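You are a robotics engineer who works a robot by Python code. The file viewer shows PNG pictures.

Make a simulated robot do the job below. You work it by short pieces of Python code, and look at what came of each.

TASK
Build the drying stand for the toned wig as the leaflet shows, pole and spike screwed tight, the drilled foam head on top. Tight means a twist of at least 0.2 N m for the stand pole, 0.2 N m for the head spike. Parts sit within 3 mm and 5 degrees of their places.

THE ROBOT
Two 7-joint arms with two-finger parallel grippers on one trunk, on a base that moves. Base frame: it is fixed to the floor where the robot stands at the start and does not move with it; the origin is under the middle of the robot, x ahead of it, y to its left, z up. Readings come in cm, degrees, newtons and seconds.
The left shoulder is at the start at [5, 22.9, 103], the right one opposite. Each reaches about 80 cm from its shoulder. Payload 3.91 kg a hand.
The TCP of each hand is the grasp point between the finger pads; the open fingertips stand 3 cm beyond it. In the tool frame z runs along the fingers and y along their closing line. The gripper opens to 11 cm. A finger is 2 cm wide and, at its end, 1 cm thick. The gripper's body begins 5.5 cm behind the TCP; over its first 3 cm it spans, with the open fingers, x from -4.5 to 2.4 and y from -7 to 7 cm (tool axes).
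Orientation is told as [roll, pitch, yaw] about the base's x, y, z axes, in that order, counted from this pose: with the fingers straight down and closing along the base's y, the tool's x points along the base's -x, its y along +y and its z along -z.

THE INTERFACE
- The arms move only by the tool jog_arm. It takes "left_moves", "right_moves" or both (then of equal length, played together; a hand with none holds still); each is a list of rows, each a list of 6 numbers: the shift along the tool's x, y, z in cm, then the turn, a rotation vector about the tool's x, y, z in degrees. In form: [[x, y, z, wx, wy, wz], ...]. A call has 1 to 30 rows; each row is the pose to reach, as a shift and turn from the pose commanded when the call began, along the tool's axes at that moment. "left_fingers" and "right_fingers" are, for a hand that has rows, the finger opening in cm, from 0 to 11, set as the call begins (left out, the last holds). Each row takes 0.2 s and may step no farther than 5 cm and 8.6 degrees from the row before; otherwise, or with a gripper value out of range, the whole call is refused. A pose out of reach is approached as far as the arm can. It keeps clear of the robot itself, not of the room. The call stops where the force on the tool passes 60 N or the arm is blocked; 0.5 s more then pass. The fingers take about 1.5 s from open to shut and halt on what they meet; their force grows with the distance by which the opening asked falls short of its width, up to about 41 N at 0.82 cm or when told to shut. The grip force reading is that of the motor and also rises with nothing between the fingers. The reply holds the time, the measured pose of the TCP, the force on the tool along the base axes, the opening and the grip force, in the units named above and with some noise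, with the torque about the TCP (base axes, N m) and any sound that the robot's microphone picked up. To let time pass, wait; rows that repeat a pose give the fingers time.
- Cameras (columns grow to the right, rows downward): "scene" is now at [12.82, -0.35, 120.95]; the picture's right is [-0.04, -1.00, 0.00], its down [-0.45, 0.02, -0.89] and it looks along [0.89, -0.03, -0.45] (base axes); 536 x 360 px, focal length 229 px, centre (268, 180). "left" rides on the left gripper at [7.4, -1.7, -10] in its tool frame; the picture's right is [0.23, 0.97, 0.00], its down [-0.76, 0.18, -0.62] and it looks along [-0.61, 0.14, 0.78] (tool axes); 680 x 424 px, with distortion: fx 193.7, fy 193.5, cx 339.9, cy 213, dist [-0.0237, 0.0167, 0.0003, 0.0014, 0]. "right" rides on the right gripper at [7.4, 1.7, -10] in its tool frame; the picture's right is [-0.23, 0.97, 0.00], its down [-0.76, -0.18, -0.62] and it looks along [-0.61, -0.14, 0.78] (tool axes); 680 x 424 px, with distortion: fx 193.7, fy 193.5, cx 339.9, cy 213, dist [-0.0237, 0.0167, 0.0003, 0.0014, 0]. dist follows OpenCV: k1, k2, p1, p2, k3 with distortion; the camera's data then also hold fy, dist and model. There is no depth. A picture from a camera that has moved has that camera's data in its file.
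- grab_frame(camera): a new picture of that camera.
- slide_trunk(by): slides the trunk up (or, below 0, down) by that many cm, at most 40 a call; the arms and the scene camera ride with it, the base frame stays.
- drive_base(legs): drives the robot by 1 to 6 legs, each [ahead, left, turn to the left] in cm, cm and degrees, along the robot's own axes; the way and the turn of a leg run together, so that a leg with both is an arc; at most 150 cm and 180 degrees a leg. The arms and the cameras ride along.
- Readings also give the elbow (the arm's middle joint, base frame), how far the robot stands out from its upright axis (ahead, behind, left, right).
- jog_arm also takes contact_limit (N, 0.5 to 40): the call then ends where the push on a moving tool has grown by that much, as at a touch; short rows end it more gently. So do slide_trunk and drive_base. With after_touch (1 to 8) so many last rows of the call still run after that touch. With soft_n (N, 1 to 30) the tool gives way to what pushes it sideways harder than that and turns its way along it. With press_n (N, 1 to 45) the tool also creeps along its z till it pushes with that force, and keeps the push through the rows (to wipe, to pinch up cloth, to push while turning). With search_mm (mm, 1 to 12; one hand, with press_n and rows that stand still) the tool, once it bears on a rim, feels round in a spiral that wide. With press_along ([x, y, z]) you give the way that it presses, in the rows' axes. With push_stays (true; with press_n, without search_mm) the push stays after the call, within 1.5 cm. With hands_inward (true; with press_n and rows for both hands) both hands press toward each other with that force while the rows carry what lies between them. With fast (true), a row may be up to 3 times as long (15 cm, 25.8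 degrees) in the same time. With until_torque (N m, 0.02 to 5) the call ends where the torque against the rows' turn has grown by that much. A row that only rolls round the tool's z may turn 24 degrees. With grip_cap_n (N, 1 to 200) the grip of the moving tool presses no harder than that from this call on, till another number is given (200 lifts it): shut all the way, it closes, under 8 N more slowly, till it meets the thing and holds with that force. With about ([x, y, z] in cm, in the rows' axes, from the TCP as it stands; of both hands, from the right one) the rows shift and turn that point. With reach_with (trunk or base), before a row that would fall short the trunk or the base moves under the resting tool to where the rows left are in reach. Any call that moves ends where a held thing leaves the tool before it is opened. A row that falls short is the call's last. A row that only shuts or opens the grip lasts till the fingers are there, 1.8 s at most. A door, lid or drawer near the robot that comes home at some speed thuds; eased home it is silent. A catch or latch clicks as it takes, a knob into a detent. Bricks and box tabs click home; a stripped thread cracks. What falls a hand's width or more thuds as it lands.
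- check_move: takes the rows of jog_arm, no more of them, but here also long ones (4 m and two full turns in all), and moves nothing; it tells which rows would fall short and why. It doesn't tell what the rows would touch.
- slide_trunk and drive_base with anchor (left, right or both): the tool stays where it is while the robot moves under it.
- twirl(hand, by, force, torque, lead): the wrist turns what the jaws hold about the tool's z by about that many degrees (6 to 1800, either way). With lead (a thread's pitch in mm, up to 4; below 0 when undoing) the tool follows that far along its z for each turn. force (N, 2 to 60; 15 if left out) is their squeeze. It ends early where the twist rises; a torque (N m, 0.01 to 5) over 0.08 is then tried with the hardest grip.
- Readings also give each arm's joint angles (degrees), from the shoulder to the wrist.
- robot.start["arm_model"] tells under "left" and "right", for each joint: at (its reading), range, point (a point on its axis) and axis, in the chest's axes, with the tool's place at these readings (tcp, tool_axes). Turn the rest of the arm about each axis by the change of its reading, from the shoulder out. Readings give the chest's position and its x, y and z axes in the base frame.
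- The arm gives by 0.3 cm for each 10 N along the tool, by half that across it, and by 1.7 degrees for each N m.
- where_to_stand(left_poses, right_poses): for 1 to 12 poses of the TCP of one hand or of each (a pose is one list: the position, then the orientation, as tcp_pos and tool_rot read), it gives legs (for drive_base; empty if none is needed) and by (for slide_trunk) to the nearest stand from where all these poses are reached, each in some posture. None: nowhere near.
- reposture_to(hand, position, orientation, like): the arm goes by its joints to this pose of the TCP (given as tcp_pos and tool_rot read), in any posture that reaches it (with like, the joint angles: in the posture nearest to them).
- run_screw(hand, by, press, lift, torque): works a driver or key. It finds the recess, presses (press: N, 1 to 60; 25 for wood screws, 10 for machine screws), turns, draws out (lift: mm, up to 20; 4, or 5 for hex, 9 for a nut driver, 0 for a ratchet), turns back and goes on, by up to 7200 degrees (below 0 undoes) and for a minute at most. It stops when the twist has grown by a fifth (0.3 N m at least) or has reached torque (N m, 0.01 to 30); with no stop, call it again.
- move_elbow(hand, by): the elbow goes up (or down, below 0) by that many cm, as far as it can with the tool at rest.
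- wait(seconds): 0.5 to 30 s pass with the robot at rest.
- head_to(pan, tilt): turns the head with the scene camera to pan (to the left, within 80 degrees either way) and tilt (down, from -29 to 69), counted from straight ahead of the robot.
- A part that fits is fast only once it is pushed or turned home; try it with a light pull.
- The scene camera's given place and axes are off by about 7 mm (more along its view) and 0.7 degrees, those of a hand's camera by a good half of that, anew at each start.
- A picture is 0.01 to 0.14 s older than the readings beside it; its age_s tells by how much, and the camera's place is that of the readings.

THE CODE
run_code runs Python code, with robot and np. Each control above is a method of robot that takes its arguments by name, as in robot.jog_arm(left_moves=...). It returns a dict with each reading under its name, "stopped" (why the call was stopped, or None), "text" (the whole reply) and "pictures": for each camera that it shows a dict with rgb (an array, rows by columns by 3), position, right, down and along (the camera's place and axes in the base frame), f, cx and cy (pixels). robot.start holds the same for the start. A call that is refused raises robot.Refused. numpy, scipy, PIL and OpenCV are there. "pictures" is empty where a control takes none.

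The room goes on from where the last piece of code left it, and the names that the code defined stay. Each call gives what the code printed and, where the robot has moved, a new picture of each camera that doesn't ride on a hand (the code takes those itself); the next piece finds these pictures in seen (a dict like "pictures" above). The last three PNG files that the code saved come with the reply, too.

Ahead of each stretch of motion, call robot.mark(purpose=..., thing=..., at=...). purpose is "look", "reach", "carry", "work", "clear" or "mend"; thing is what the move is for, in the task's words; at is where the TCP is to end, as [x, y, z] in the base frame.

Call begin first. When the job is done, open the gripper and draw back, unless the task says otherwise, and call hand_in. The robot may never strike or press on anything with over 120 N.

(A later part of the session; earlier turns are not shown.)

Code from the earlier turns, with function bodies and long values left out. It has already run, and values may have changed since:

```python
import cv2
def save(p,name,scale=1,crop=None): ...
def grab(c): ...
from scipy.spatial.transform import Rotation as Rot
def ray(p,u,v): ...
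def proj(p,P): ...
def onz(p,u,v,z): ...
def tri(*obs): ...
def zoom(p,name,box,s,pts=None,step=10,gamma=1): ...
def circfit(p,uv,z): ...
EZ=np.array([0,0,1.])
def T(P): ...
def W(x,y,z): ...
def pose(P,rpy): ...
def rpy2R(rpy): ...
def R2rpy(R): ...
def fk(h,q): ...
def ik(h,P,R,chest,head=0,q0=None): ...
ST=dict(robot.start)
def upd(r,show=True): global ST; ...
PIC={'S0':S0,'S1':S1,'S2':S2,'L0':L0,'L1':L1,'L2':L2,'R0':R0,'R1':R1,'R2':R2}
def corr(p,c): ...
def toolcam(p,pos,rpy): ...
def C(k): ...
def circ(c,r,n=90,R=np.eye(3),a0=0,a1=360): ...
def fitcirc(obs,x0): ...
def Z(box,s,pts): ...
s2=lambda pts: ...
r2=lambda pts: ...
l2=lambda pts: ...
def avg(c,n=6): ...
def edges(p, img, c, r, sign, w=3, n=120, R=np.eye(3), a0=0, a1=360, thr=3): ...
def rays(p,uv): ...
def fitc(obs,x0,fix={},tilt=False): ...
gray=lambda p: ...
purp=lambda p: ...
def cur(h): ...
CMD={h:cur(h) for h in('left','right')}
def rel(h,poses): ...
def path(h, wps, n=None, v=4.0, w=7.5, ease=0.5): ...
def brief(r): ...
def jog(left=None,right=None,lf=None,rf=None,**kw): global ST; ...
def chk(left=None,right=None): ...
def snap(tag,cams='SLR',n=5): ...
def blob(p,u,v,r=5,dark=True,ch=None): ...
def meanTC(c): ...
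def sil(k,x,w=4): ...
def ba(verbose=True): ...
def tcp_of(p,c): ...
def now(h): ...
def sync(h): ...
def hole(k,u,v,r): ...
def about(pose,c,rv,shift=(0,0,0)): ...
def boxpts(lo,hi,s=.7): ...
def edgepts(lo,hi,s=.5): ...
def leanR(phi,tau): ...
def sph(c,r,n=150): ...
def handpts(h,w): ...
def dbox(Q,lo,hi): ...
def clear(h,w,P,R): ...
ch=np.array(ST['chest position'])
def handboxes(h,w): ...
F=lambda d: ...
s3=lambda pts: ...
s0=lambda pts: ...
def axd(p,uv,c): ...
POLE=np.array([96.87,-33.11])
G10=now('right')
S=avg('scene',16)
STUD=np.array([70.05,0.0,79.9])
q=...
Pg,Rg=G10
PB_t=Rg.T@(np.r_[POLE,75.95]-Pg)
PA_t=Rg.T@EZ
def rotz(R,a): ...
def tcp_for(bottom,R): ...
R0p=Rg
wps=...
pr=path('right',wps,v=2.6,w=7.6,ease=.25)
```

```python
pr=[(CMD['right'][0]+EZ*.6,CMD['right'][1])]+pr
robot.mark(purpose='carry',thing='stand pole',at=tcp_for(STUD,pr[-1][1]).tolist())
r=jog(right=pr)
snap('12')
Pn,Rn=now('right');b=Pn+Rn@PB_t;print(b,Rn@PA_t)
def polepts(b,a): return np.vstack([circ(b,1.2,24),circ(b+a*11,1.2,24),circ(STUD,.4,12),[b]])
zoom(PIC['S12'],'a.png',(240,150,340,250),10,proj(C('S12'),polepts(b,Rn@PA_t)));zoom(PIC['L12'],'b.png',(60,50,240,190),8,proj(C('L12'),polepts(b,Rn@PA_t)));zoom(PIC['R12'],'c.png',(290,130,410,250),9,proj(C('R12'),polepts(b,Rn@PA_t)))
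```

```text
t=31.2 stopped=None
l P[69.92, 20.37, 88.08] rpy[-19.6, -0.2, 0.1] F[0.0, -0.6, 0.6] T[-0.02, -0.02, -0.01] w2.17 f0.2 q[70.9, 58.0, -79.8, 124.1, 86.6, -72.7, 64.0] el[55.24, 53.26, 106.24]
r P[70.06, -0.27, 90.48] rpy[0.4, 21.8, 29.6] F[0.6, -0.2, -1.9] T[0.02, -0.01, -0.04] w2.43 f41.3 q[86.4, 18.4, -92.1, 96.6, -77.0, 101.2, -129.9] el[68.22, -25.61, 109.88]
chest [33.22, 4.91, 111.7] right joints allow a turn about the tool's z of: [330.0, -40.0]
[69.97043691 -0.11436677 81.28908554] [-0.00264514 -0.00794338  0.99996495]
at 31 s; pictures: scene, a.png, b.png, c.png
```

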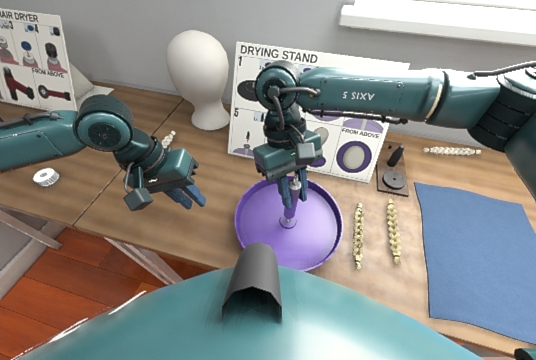

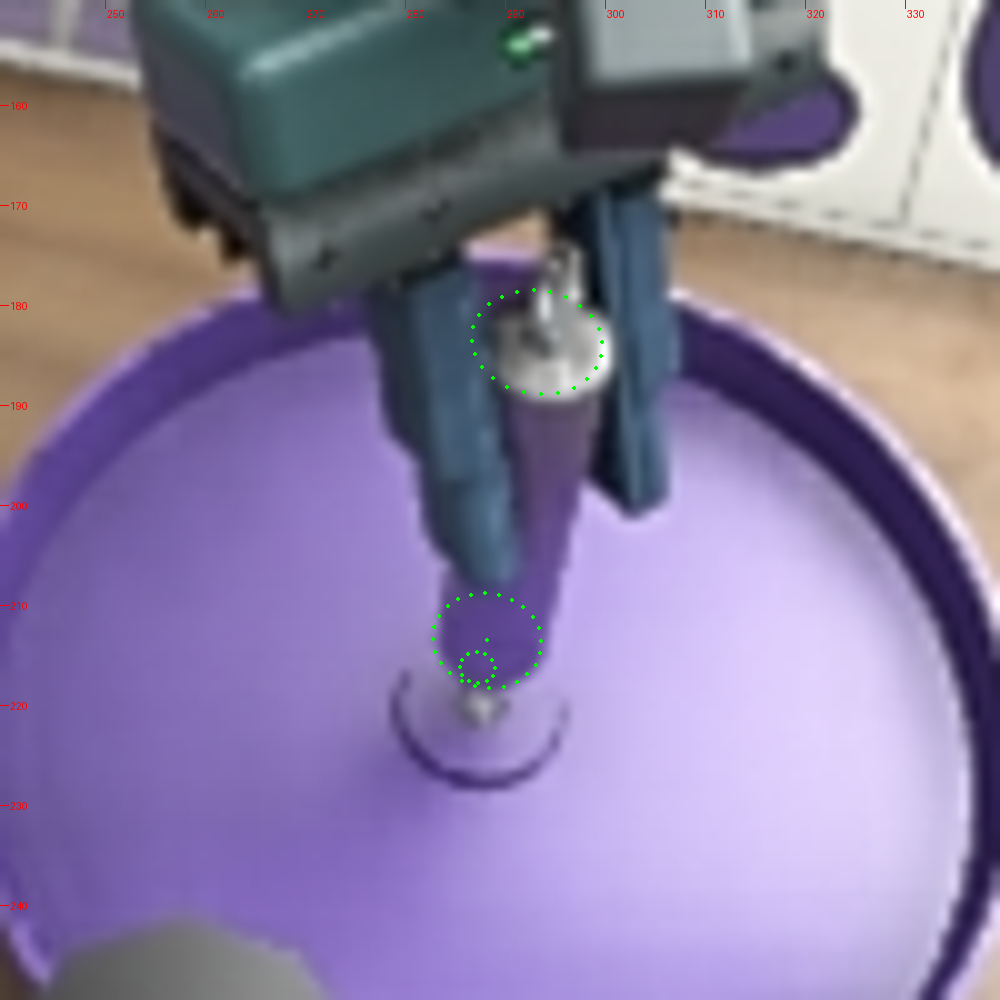

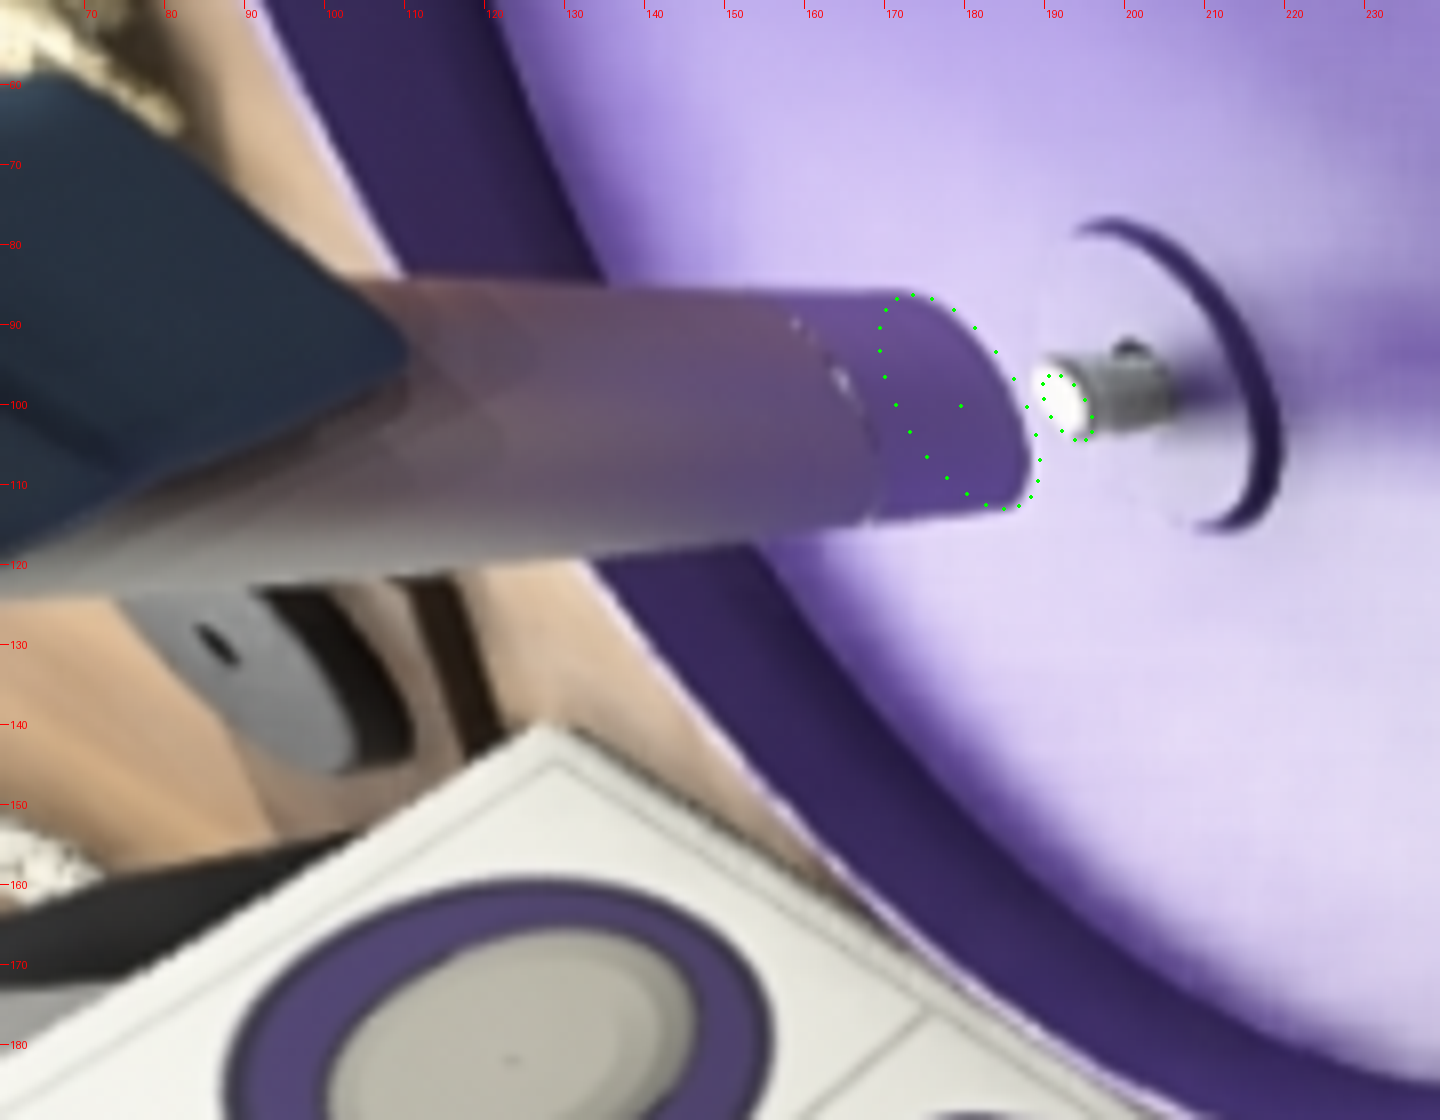

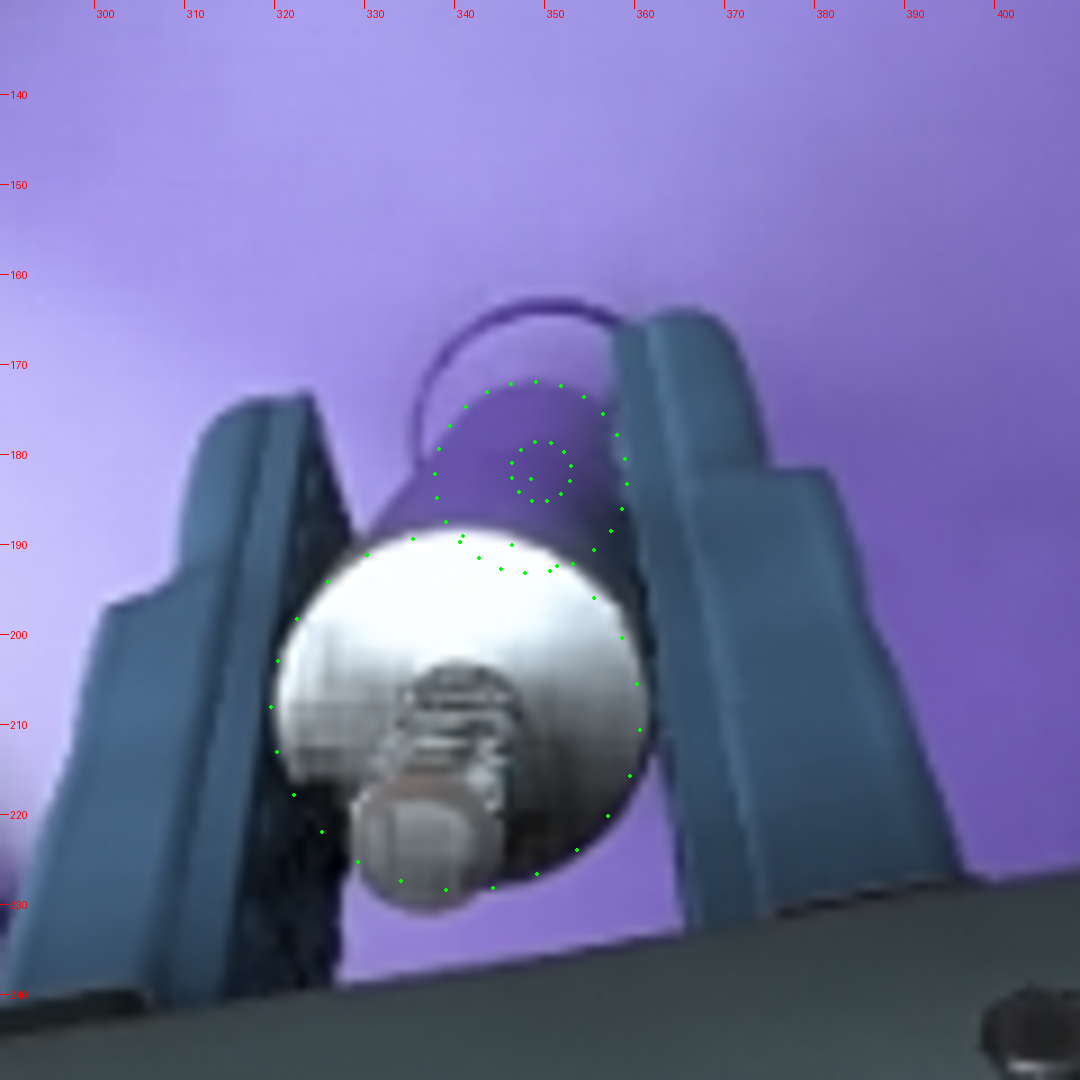

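```python
sync('right')
A=about(CMD['right'],b,[-.45,.15,0],[.04,.11,-.7])
rows=[A]+[(A[0]-EZ*z,A[1]) for z in np.arange(.25,2.3,.25)]
r=jog(right=rows,contact_limit=3.5)
snap('13')
Pn,Rn=now('right');b=Pn+Rn@PB_t;print(b,Rn@PA_t)
zoom(PIC['L13'],'b.png',(120,60,240,140),12,proj(C('L13'),polepts(b,Rn@PA_t)));zoom(PIC['S13'],'a.png',(265,195,310,240),20,proj(C('S13'),polepts(b,Rn@PA_t)))
```

```text
right at [69.99 -0.13 90.45] [ 0.48 21.62 29.82]
t=32.9 stopped=stopped in row 6 (right hand): the force on the tool changed by as much as was asked; the commanded pose now lies on the row's line, as far along as the tool got
l P[69.91, 20.39, 88.09] rpy[-19.6, -0.2, 0.1] F[-0.7, -0.3, 0.7] T[-0.03, 0.0, 0.03] w2.17 f0.1 q[70.9, 58.0, -79.8, 124.1, 86.6, -72.7, 64.0] el[55.23, 53.35, 106.04]
r P[70.11, -0.01, 89.08] rpy[-0.3, 21.9, 29.5] F[0.0, -0.6, 0.3] T[0.01, -0.02, 0.02] w2.43 f41.5 q[85.2, 17.6, -93.2, 95.5, -78.5, 100.4, -130.2] el[68.45, -25.5, 109.12]
chest [33.22, 4.93, 111.69] right joints allow a turn about the tool's z of: [330.0, -40.0] | stopped in row 6 (right hand): the force on the tool changed by as much as was asked; the commanded pose now lies on the row's line, as far along as the tool got
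[69.92352618  0.09741829 79.81666881] [-0.00186758  0.00177008  0.99999669]
at 33 s; pictures: scene, b.png, a.png
```

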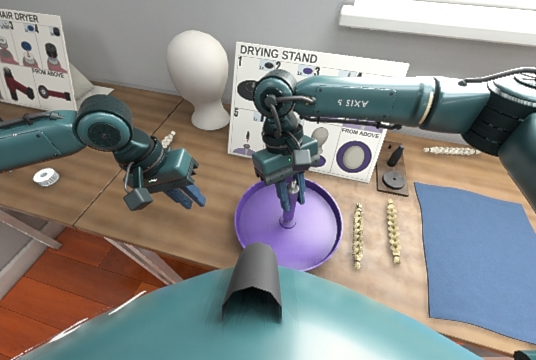

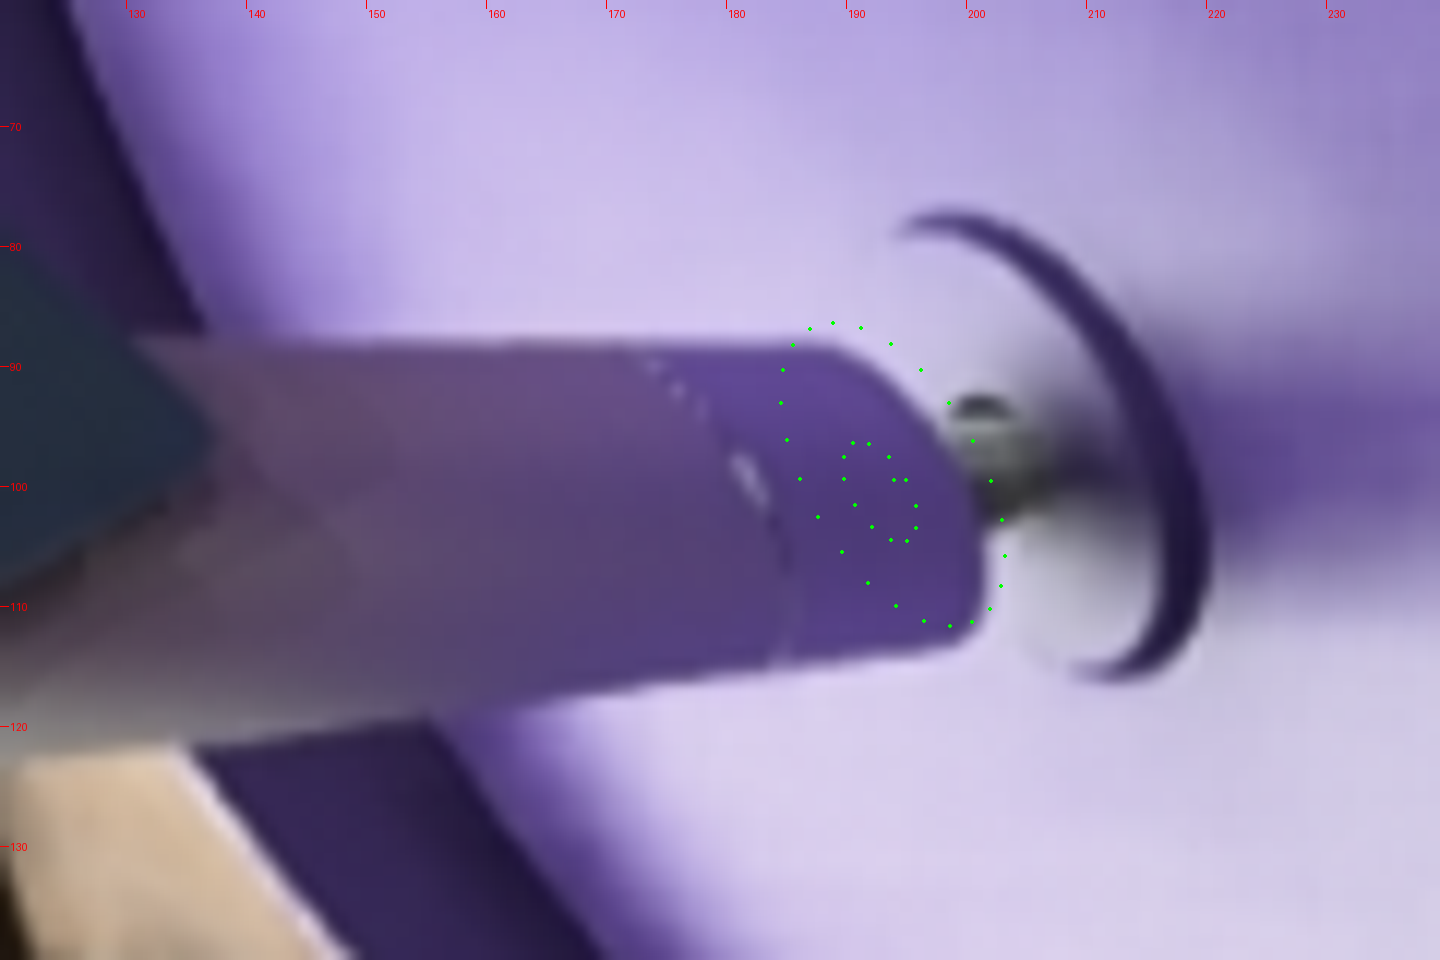

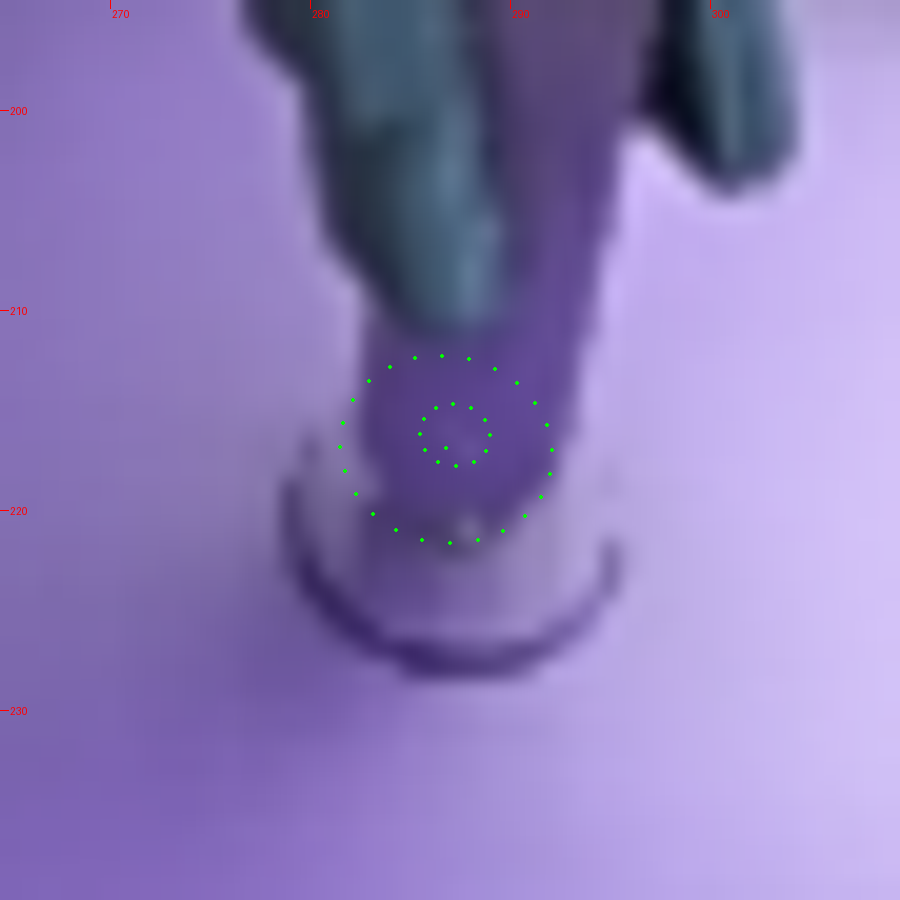

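```python
def shiftcam(k,P,uv):
    # nudge principal point so that known point P falls on uv
    p=C(k);e=np.array(uv)-proj(p,P)[0];p=dict(p);p['cx']+=e[0];p['cy']+=e[1];return p,e
def imshift(ka,kb,box):
    a=gray(PIC[ka])[box[1]:box[3],box[0]:box[2]].astype(np.float32);b_=gray(PIC[kb])[box[1]:box[3],box[0]:box[2]].astype(np.float32)
    M=np.eye(2,3,dtype=np.float32);_,M=cv2.findTransformECC(a,b_,M,cv2.MOTION_TRANSLATION,(3,100,1e-6),None,1);return M[:,2]
sL=imshift('L8','L13',(205,70,230,122));sS=imshift('S8','S13',(300,235,350,275));print(sL,sS)
uvS=np.array(blob(PIC['S8'],287.7,214.3,2,dark=False));print(uvS)
pL,e=shiftcam('L13',STUD,np.array([192.5,98.9])+sL);print(e)
eL=Z((120,60),12,[(830,346),(890,372),(935,425),(970,490),(986,570),(975,628),(945,648)])
for z in(79.7,79.9,80.1):print(z,fitc([(pL,eL)],[70,0,z,1.2],fix={2:z,3:1.2}))
eS=Z((265,195),20,[(360,420),(378,485),(440,522),(520,505),(565,440)])
for z in(79.7,79.9,80.1):print(z,fitc([(C('S13'),eS)],[70,0,z,1.2],fix={2:z,3:1.2}))
eB=Z((265,195),20,[(290,510),(305,570),(370,635),(460,662),(550,635),(610,570)])
print('boss S13',fitc([(C('S13'),eB)],[70,0,78.3,1.85],fix={2:78.3}))
zoom(PIC['S8'],'a.png',(265,195,310,240),20,proj(C('S8'),np.vstack([circ(STUD,.4,12),circ([70.05,0,78.3],1.85,24)])))
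```

```text
[ 2.1146219 -0.5064594] [-0.5228167   0.75638425]
[288.19 214.56]
[ 1.77171481 -2.15504872]
79.7 (array([70.489, -0.592, 79.7  ,  1.2  ,  0.   ,  0.   ]), np.float64(0.03))
79.9 (array([70.414, -0.352, 79.9  ,  1.2  ,  0.   ,  0.   ]), np.float64(0.018))
80.1 (array([70.336, -0.113, 80.1  ,  1.2  ,  0.   ,  0.   ]), np.float64(0.011))
79.7 (array([70.238, -0.081, 79.7  ,  1.2  ,  0.   ,  0.   ]), np.float64(0.019))
79.9 (array([ 7.0135e+01, -5.9000e-02,  7.9900e+01,  1.2000e+00,  0.0000e+00,
        0.0000e+00]), np.float64(0.022))
80.1 (array([ 7.0032e+01, -3.6000e-02,  8.0100e+01,  1.2000e+00,  0.0000e+00,
        0.0000e+00]), np.float64(0.025))
boss S13 (array([69.953, -0.1  , 78.3  ,  1.907,  0.   ,  0.   ]), np.float64(0.009))
at 33 s; pictures: a.png
```

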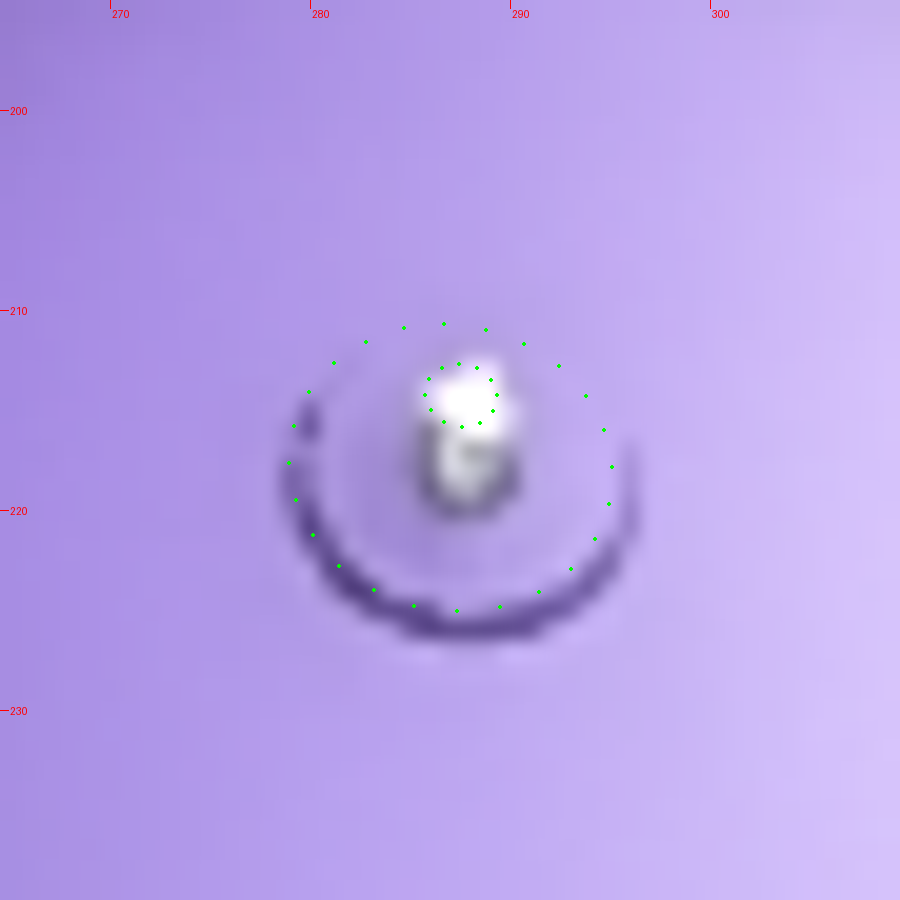

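```python
pL,e=shiftcam('L13',STUD,[192.6,99.2]);print(e)
for z in(79.7,79.8,79.9,80.0,80.1):print(z,fitc([(pL,eL)],[70,0,z,1.2],fix={2:z,3:1.2})[0][:2]-STUD[:2],fitc([(C('S13'),eS)],[70,0,z,1.2],fix={2:z,3:1.2})[0][:2]-[69.98,-.1])
p=C('R13');print(fitc([(p,edges(p,gray(p),b+[0,0,11],1.2,-1,w=4))],np.r_[b+[0,0,11],1.2],fix={3:1.207}),b+11*(Rn@PA_t))
zoom(PIC['R13'],'c.png',(290,130,410,250),9,proj(C('R13'),np.vstack([polepts(b,Rn@PA_t),circ([70.05,0,78.35],1.9,40)])))
```

```text
[-0.24290707 -1.34858931]
79.7 [ 0.278 -0.275] [0.258 0.019]
79.8 [ 0.24  -0.157] [0.207 0.03 ]
79.9 [ 0.202 -0.039] [0.155 0.041]
80.0 [0.164 0.078] [0.104 0.052]
80.1 [0.125 0.195] [0.052 0.064]
(array([69.887,  0.137, 90.69 ,  1.207,  0.   ,  0.   ]), np.float64(0.013)) [69.90298281  0.11688918 90.81663239]
at 33 s; pictures: c.png
```

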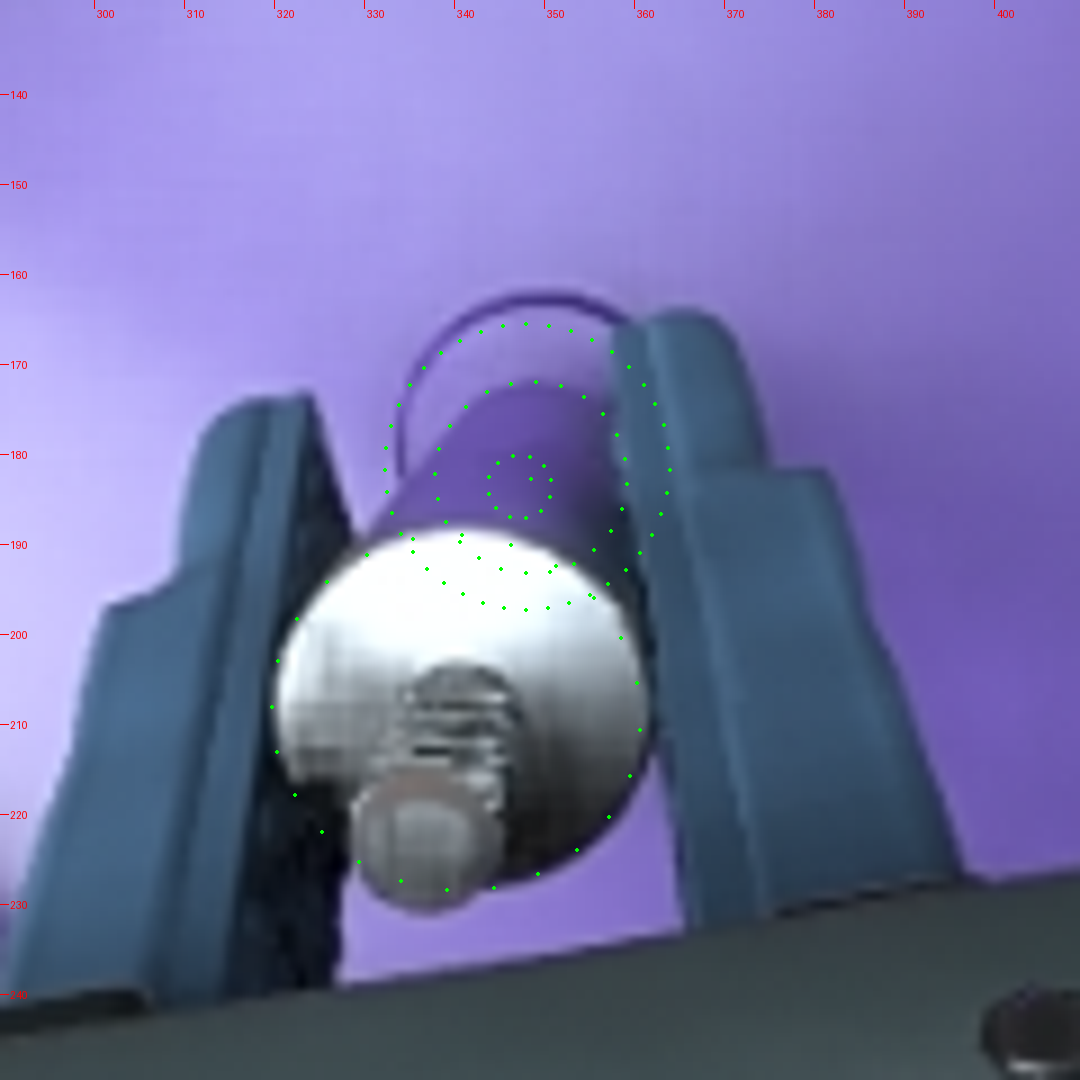

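```python
CMD['right']=cur('right')
A=(CMD['right'][0]+[-.16,-.02,.04],CMD['right'][1])
rows=[A]+[(A[0]-EZ*z,A[1]) for z in np.arange(.15,1.6,.15)]
r=jog(right=rows,contact_limit=4.5)
snap('14')
def polefit(k,z0,stud=(192.6,99.2),S_=None):
    S_=STUD if S_ is None else S_
    pL,_=shiftcam(k,S_,stud);x=np.r_[S_[:2],z0,1.2];out=[]
    a=np.degrees(np.arctan2(*(pL['position']-S_)[1::-1]))
    e=edges(pL,gray(pL),x[:3],1.2,1,w=5,n=30,a0=a-80,a1=a+80)
    for z in np.arange(z0-.3,z0+.31,.1):out.append((round(z,2),(fitc([(pL,e)],x,fix={2:z,3:1.2})[0][:2]-S_[:2]).round(2).tolist()))
    return out,e
z0=ST['right_tcp_pos'][2]-9.13;o_,e=polefit('L14',z0);print(z0,o_)
zoom(PIC['L14'],'b.png',(120,60,240,140),12,e);zoom(PIC['S14'],'a.png',(265,195,310,240),20)
```

```text
t=35.3 stopped=stopped in row 10 (right hand): the force on the tool changed by as much as was asked; the commanded pose now lies on the row's line, as far along as the tool got
l P[69.92, 20.39, 88.09] rpy[-19.6, -0.2, 0.1] F[0.2, 0.8, -0.6] T[0.0, -0.05, -0.02] w2.17 f0.0 q[70.9, 58.0, -79.8, 124.1, 86.6, -72.7, 64.0] el[55.23, 53.35, 106.04]
r P[69.9, -0.14, 88.3] rpy[-0.1, 22.1, 29.5] F[0.2, 0.7, 0.7] T[0.0, 0.08, 0.03] w2.43 f41.0 q[84.3, 17.7, -93.6, 95.5, -79.2, 99.7, -130.3] el[68.18, -25.42, 108.61]
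chest [33.23, 4.93, 111.69] right joints allow a turn about the tool's z of: [330.0, -40.0] | stopped in row 10 (right hand): the force on the tool changed by as much as was asked; the commanded pose now lies on the row's line, as far along as the tool got
79.17 [(np.float64(78.87), [-0.07, 0.27]), (np.float64(78.97), [0.1, -0.18]), (np.float64(79.07), [0.06, -0.07]), (np.float64(79.17), [0.03, 0.04]), (np.float64(79.27), [-0.01, 0.14]), (np.float64(79.37), [-0.25, 0.83]), (np.float64(79.47), [-0.28, 0.94])]
at 35 s; pictures: scene, b.png, a.png
```

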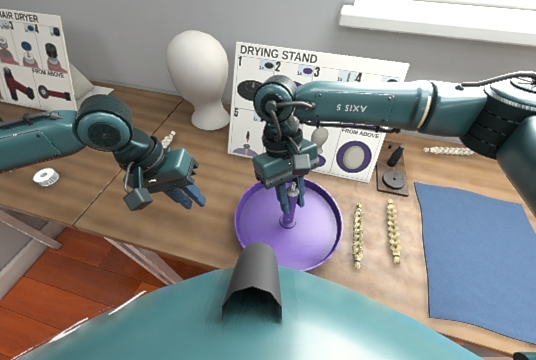

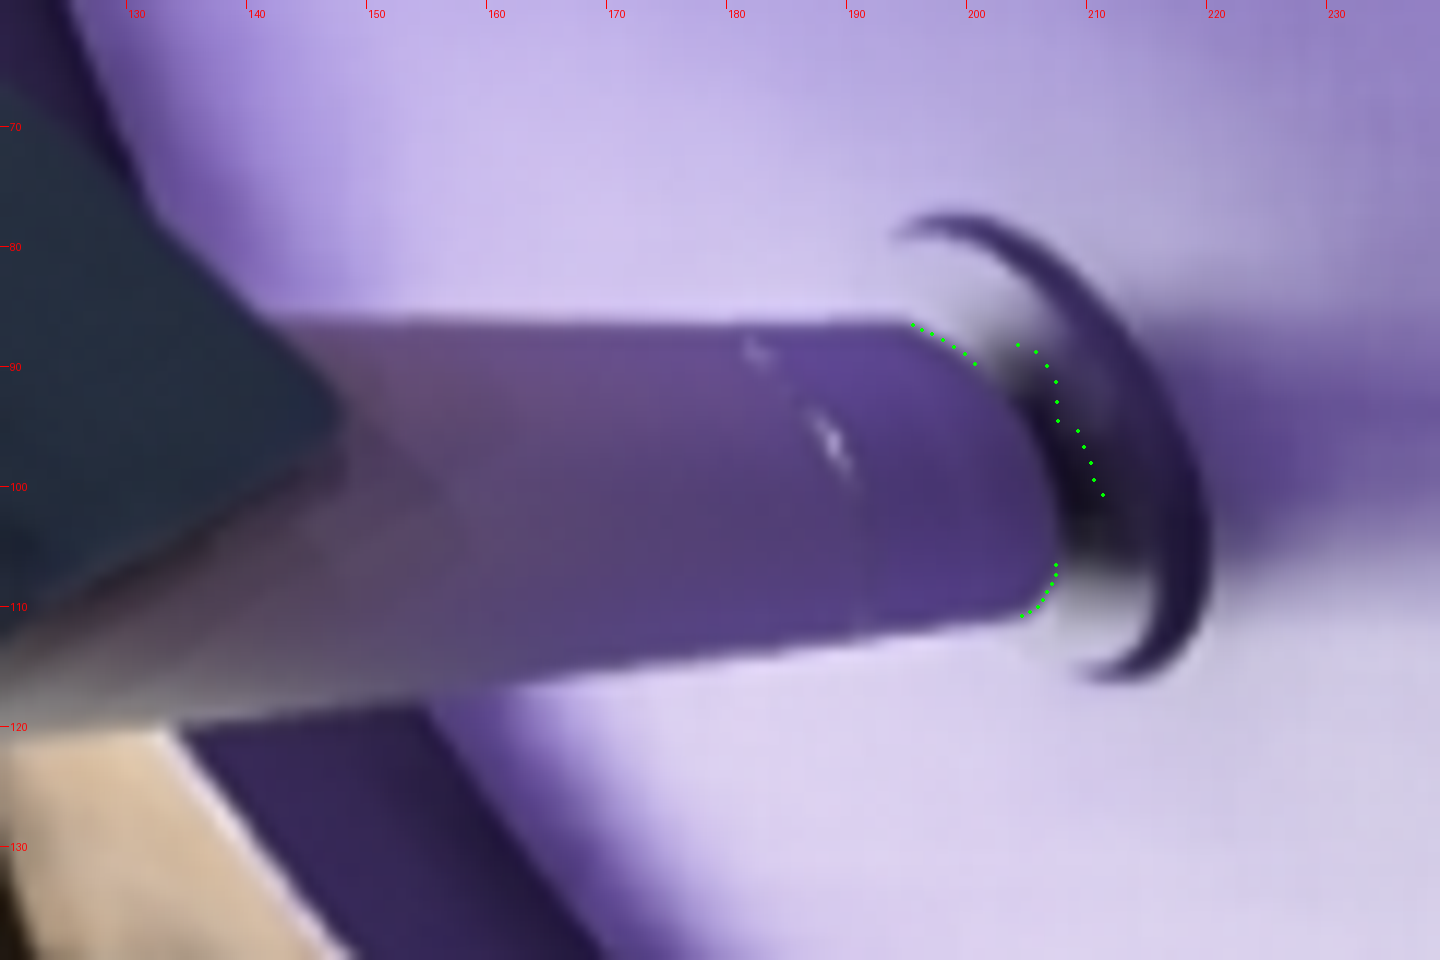

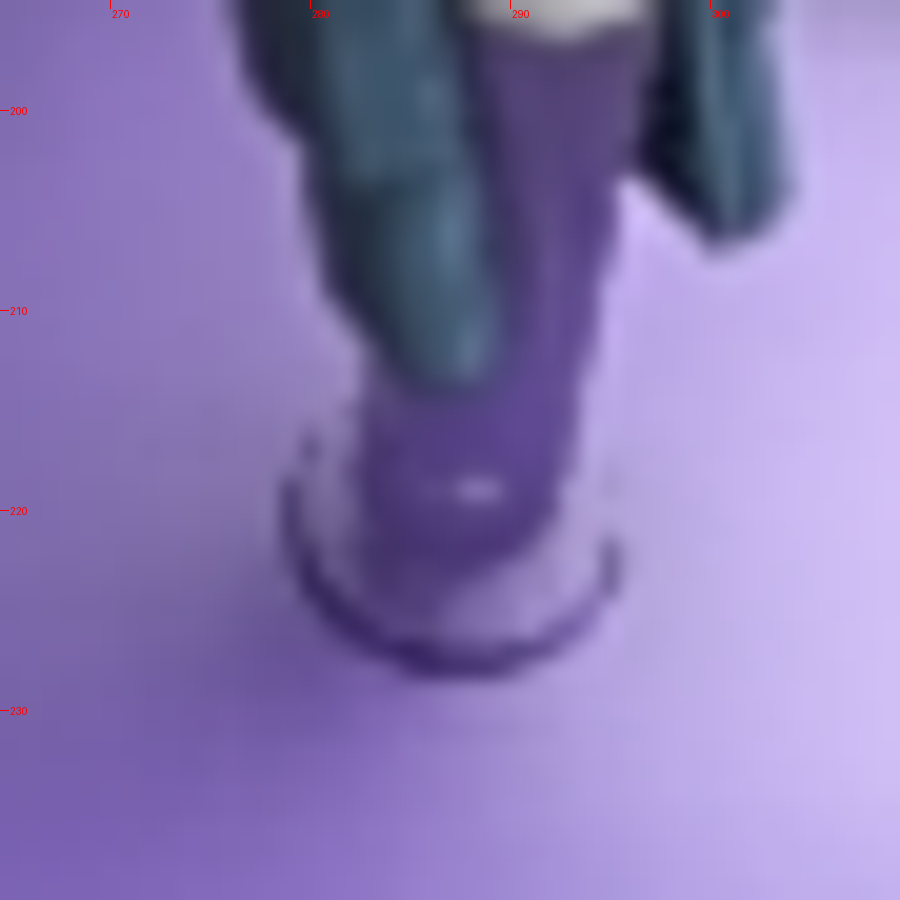

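```python
CMD['right']=cur('right');P0,Rr=CMD['right']
ax=Rr@PA_t;c=P0+Rr@PB_t;print(ax,c)
angs=np.linspace(0,-190,25)[1:]
rows=[about((P0,Rr),c,ax*a) for a in angs]
chk(right=rows)
robot.mark(purpose='work',thing='stand pole',at=P0.tolist())
r=jog(right=rows,press_n=4,press_along=(-PA_t).tolist(),until_torque=.3)
snap('15')
zoom(PIC['L15'],'b.png',(20,40,240,160),7);zoom(PIC['S15'],'a.png',(240,150,340,250),10)
```

```text
[-4.38259943e-05  4.42098879e-03  9.99990226e-01] [69.86074151 -0.23866861 79.14033359]
right hand would fall short: row 23, 24 (row 23: joint 7 at its end (1 is at the shoulder); short by 0.0 cm and 124.0 degrees; another posture of the arm reaches the last pose; with reach_with the robot looks for a place from which the rows are in reach)
t=40.5 stopped=None
l P[69.94, 20.41, 88.09] rpy[-19.6, -0.2, 0.1] F[-0.1, 0.2, 0.1] T[-0.01, -0.02, 0.0] w2.17 f0.0 q[70.9, 58.0, -79.8, 124.1, 86.6, -72.7, 64.0] el[55.23, 53.35, 106.04]
r P[70.13, -0.06, 88.18] rpy[-0.1, 22.2, -160.4] F[2.8, 4.0, 1.9] T[0.15, 0.04, 0.0] w2.43 f41.1 q[74.3, 31.8, -87.7, 128.9, -125.8, 88.4, 76.5] el[64.86, -32.47, 104.56]
chest [33.25, 4.96, 111.7] right joints allow a turn about the tool's z of: [120.0, -290.0]
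at 41 s; pictures: scene, b.png, a.png
```

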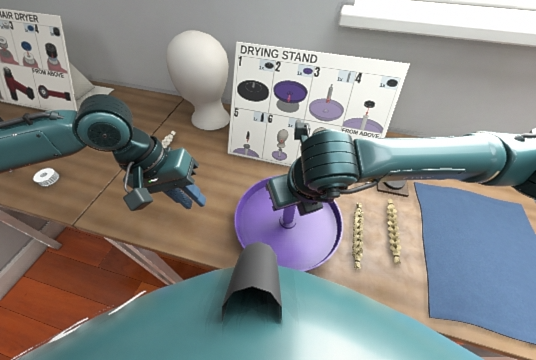

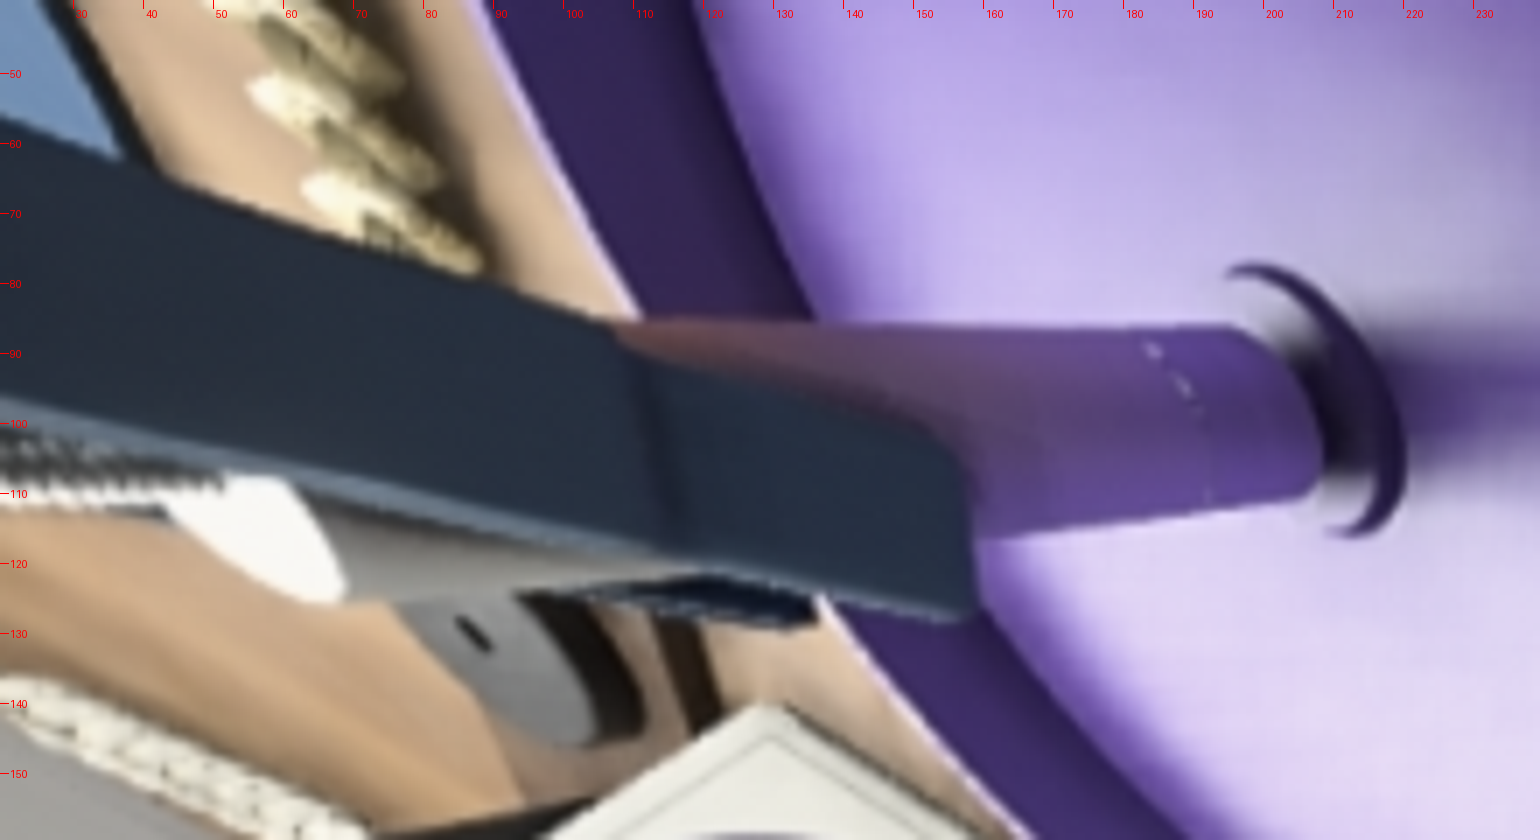

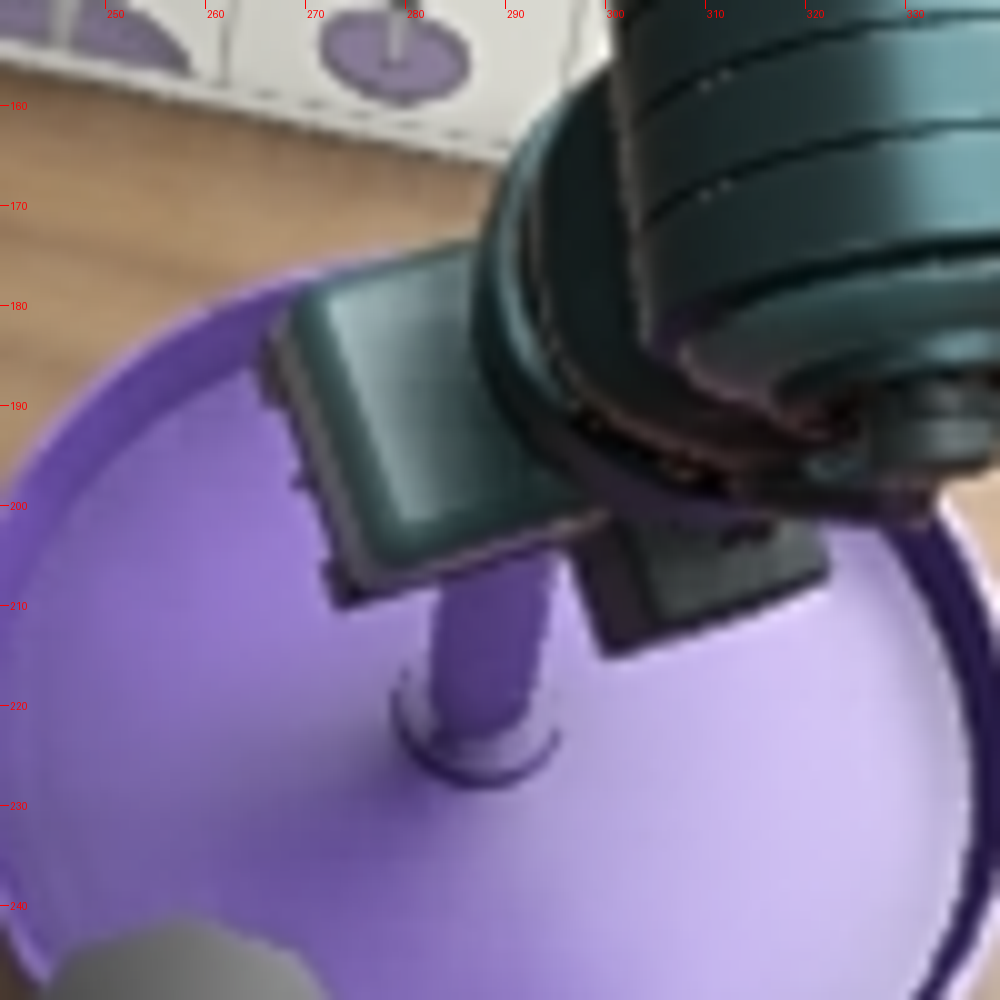

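```python
def rel(h,poses):
    P0,R0_=CMD[h];out=[];prev=np.zeros(3)
    for P,R in poses:
        v=Rot.from_matrix(R0_.T@R).as_rotvec(degrees=True);m=np.linalg.norm(v)
        if m>1e-6:
            alt=v*(m-360)/m
            if np.linalg.norm(alt-prev)<np.linalg.norm(v-prev):v=alt
        prev=v;out.append([*map(float,R0_.T@(P-P0)),*map(float,v)])
    return out
CMD['right']=cur('right');P0,Rr=CMD['right']
AX=np.array([70.06,-0.04])
yaw0=R2rpy(Rr)[2]
Rv=rpy2R([0,0,yaw0]);Pv=np.r_[AX,88.6]
rows=[(P0,Rr)]*2+path('right',[(Pv,Rv)],n=4,ease=.3)+[(Pv,rpy2R([0,0,yaw0+a])) for a in np.linspace(0,175,9)[1:]]
chk(right=rows)
robot.mark(purpose='work',thing='stand pole',at=Pv.tolist())
r=jog(right=rows,rf=3.7)
snap('16')
zoom(PIC['L16'],'b.png',(20,40,240,160),7);zoom(PIC['R16'],'a.png',(260,120,430,260),7)
```

```text
every row is in reach
t=44.9 stopped=None
l P[69.93, 20.4, 88.09] rpy[-19.6, -0.2, 0.1] F[-0.1, -0.5, 0.0] T[0.01, 0.02, -0.01] w2.17 f0.0 q[70.9, 58.0, -79.8, 124.1, 86.6, -72.7, 64.0] el[55.23, 53.35, 106.04]
r P[69.86, 0.01, 88.49] rpy[-0.4, 0.2, 14.6] F[0.1, -0.2, -0.1] T[0.0, 0.0, 0.03] w3.71 f0.0 q[83.0, 26.3, -90.5, 113.9, -97.1, 89.7, -106.9] el[66.65, -29.5, 108.25]
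chest [33.23, 4.93, 111.7] right joints allow a turn about the tool's z of: [280.0, -60.0]
at 45 s; pictures: scene, b.png, a.png
```

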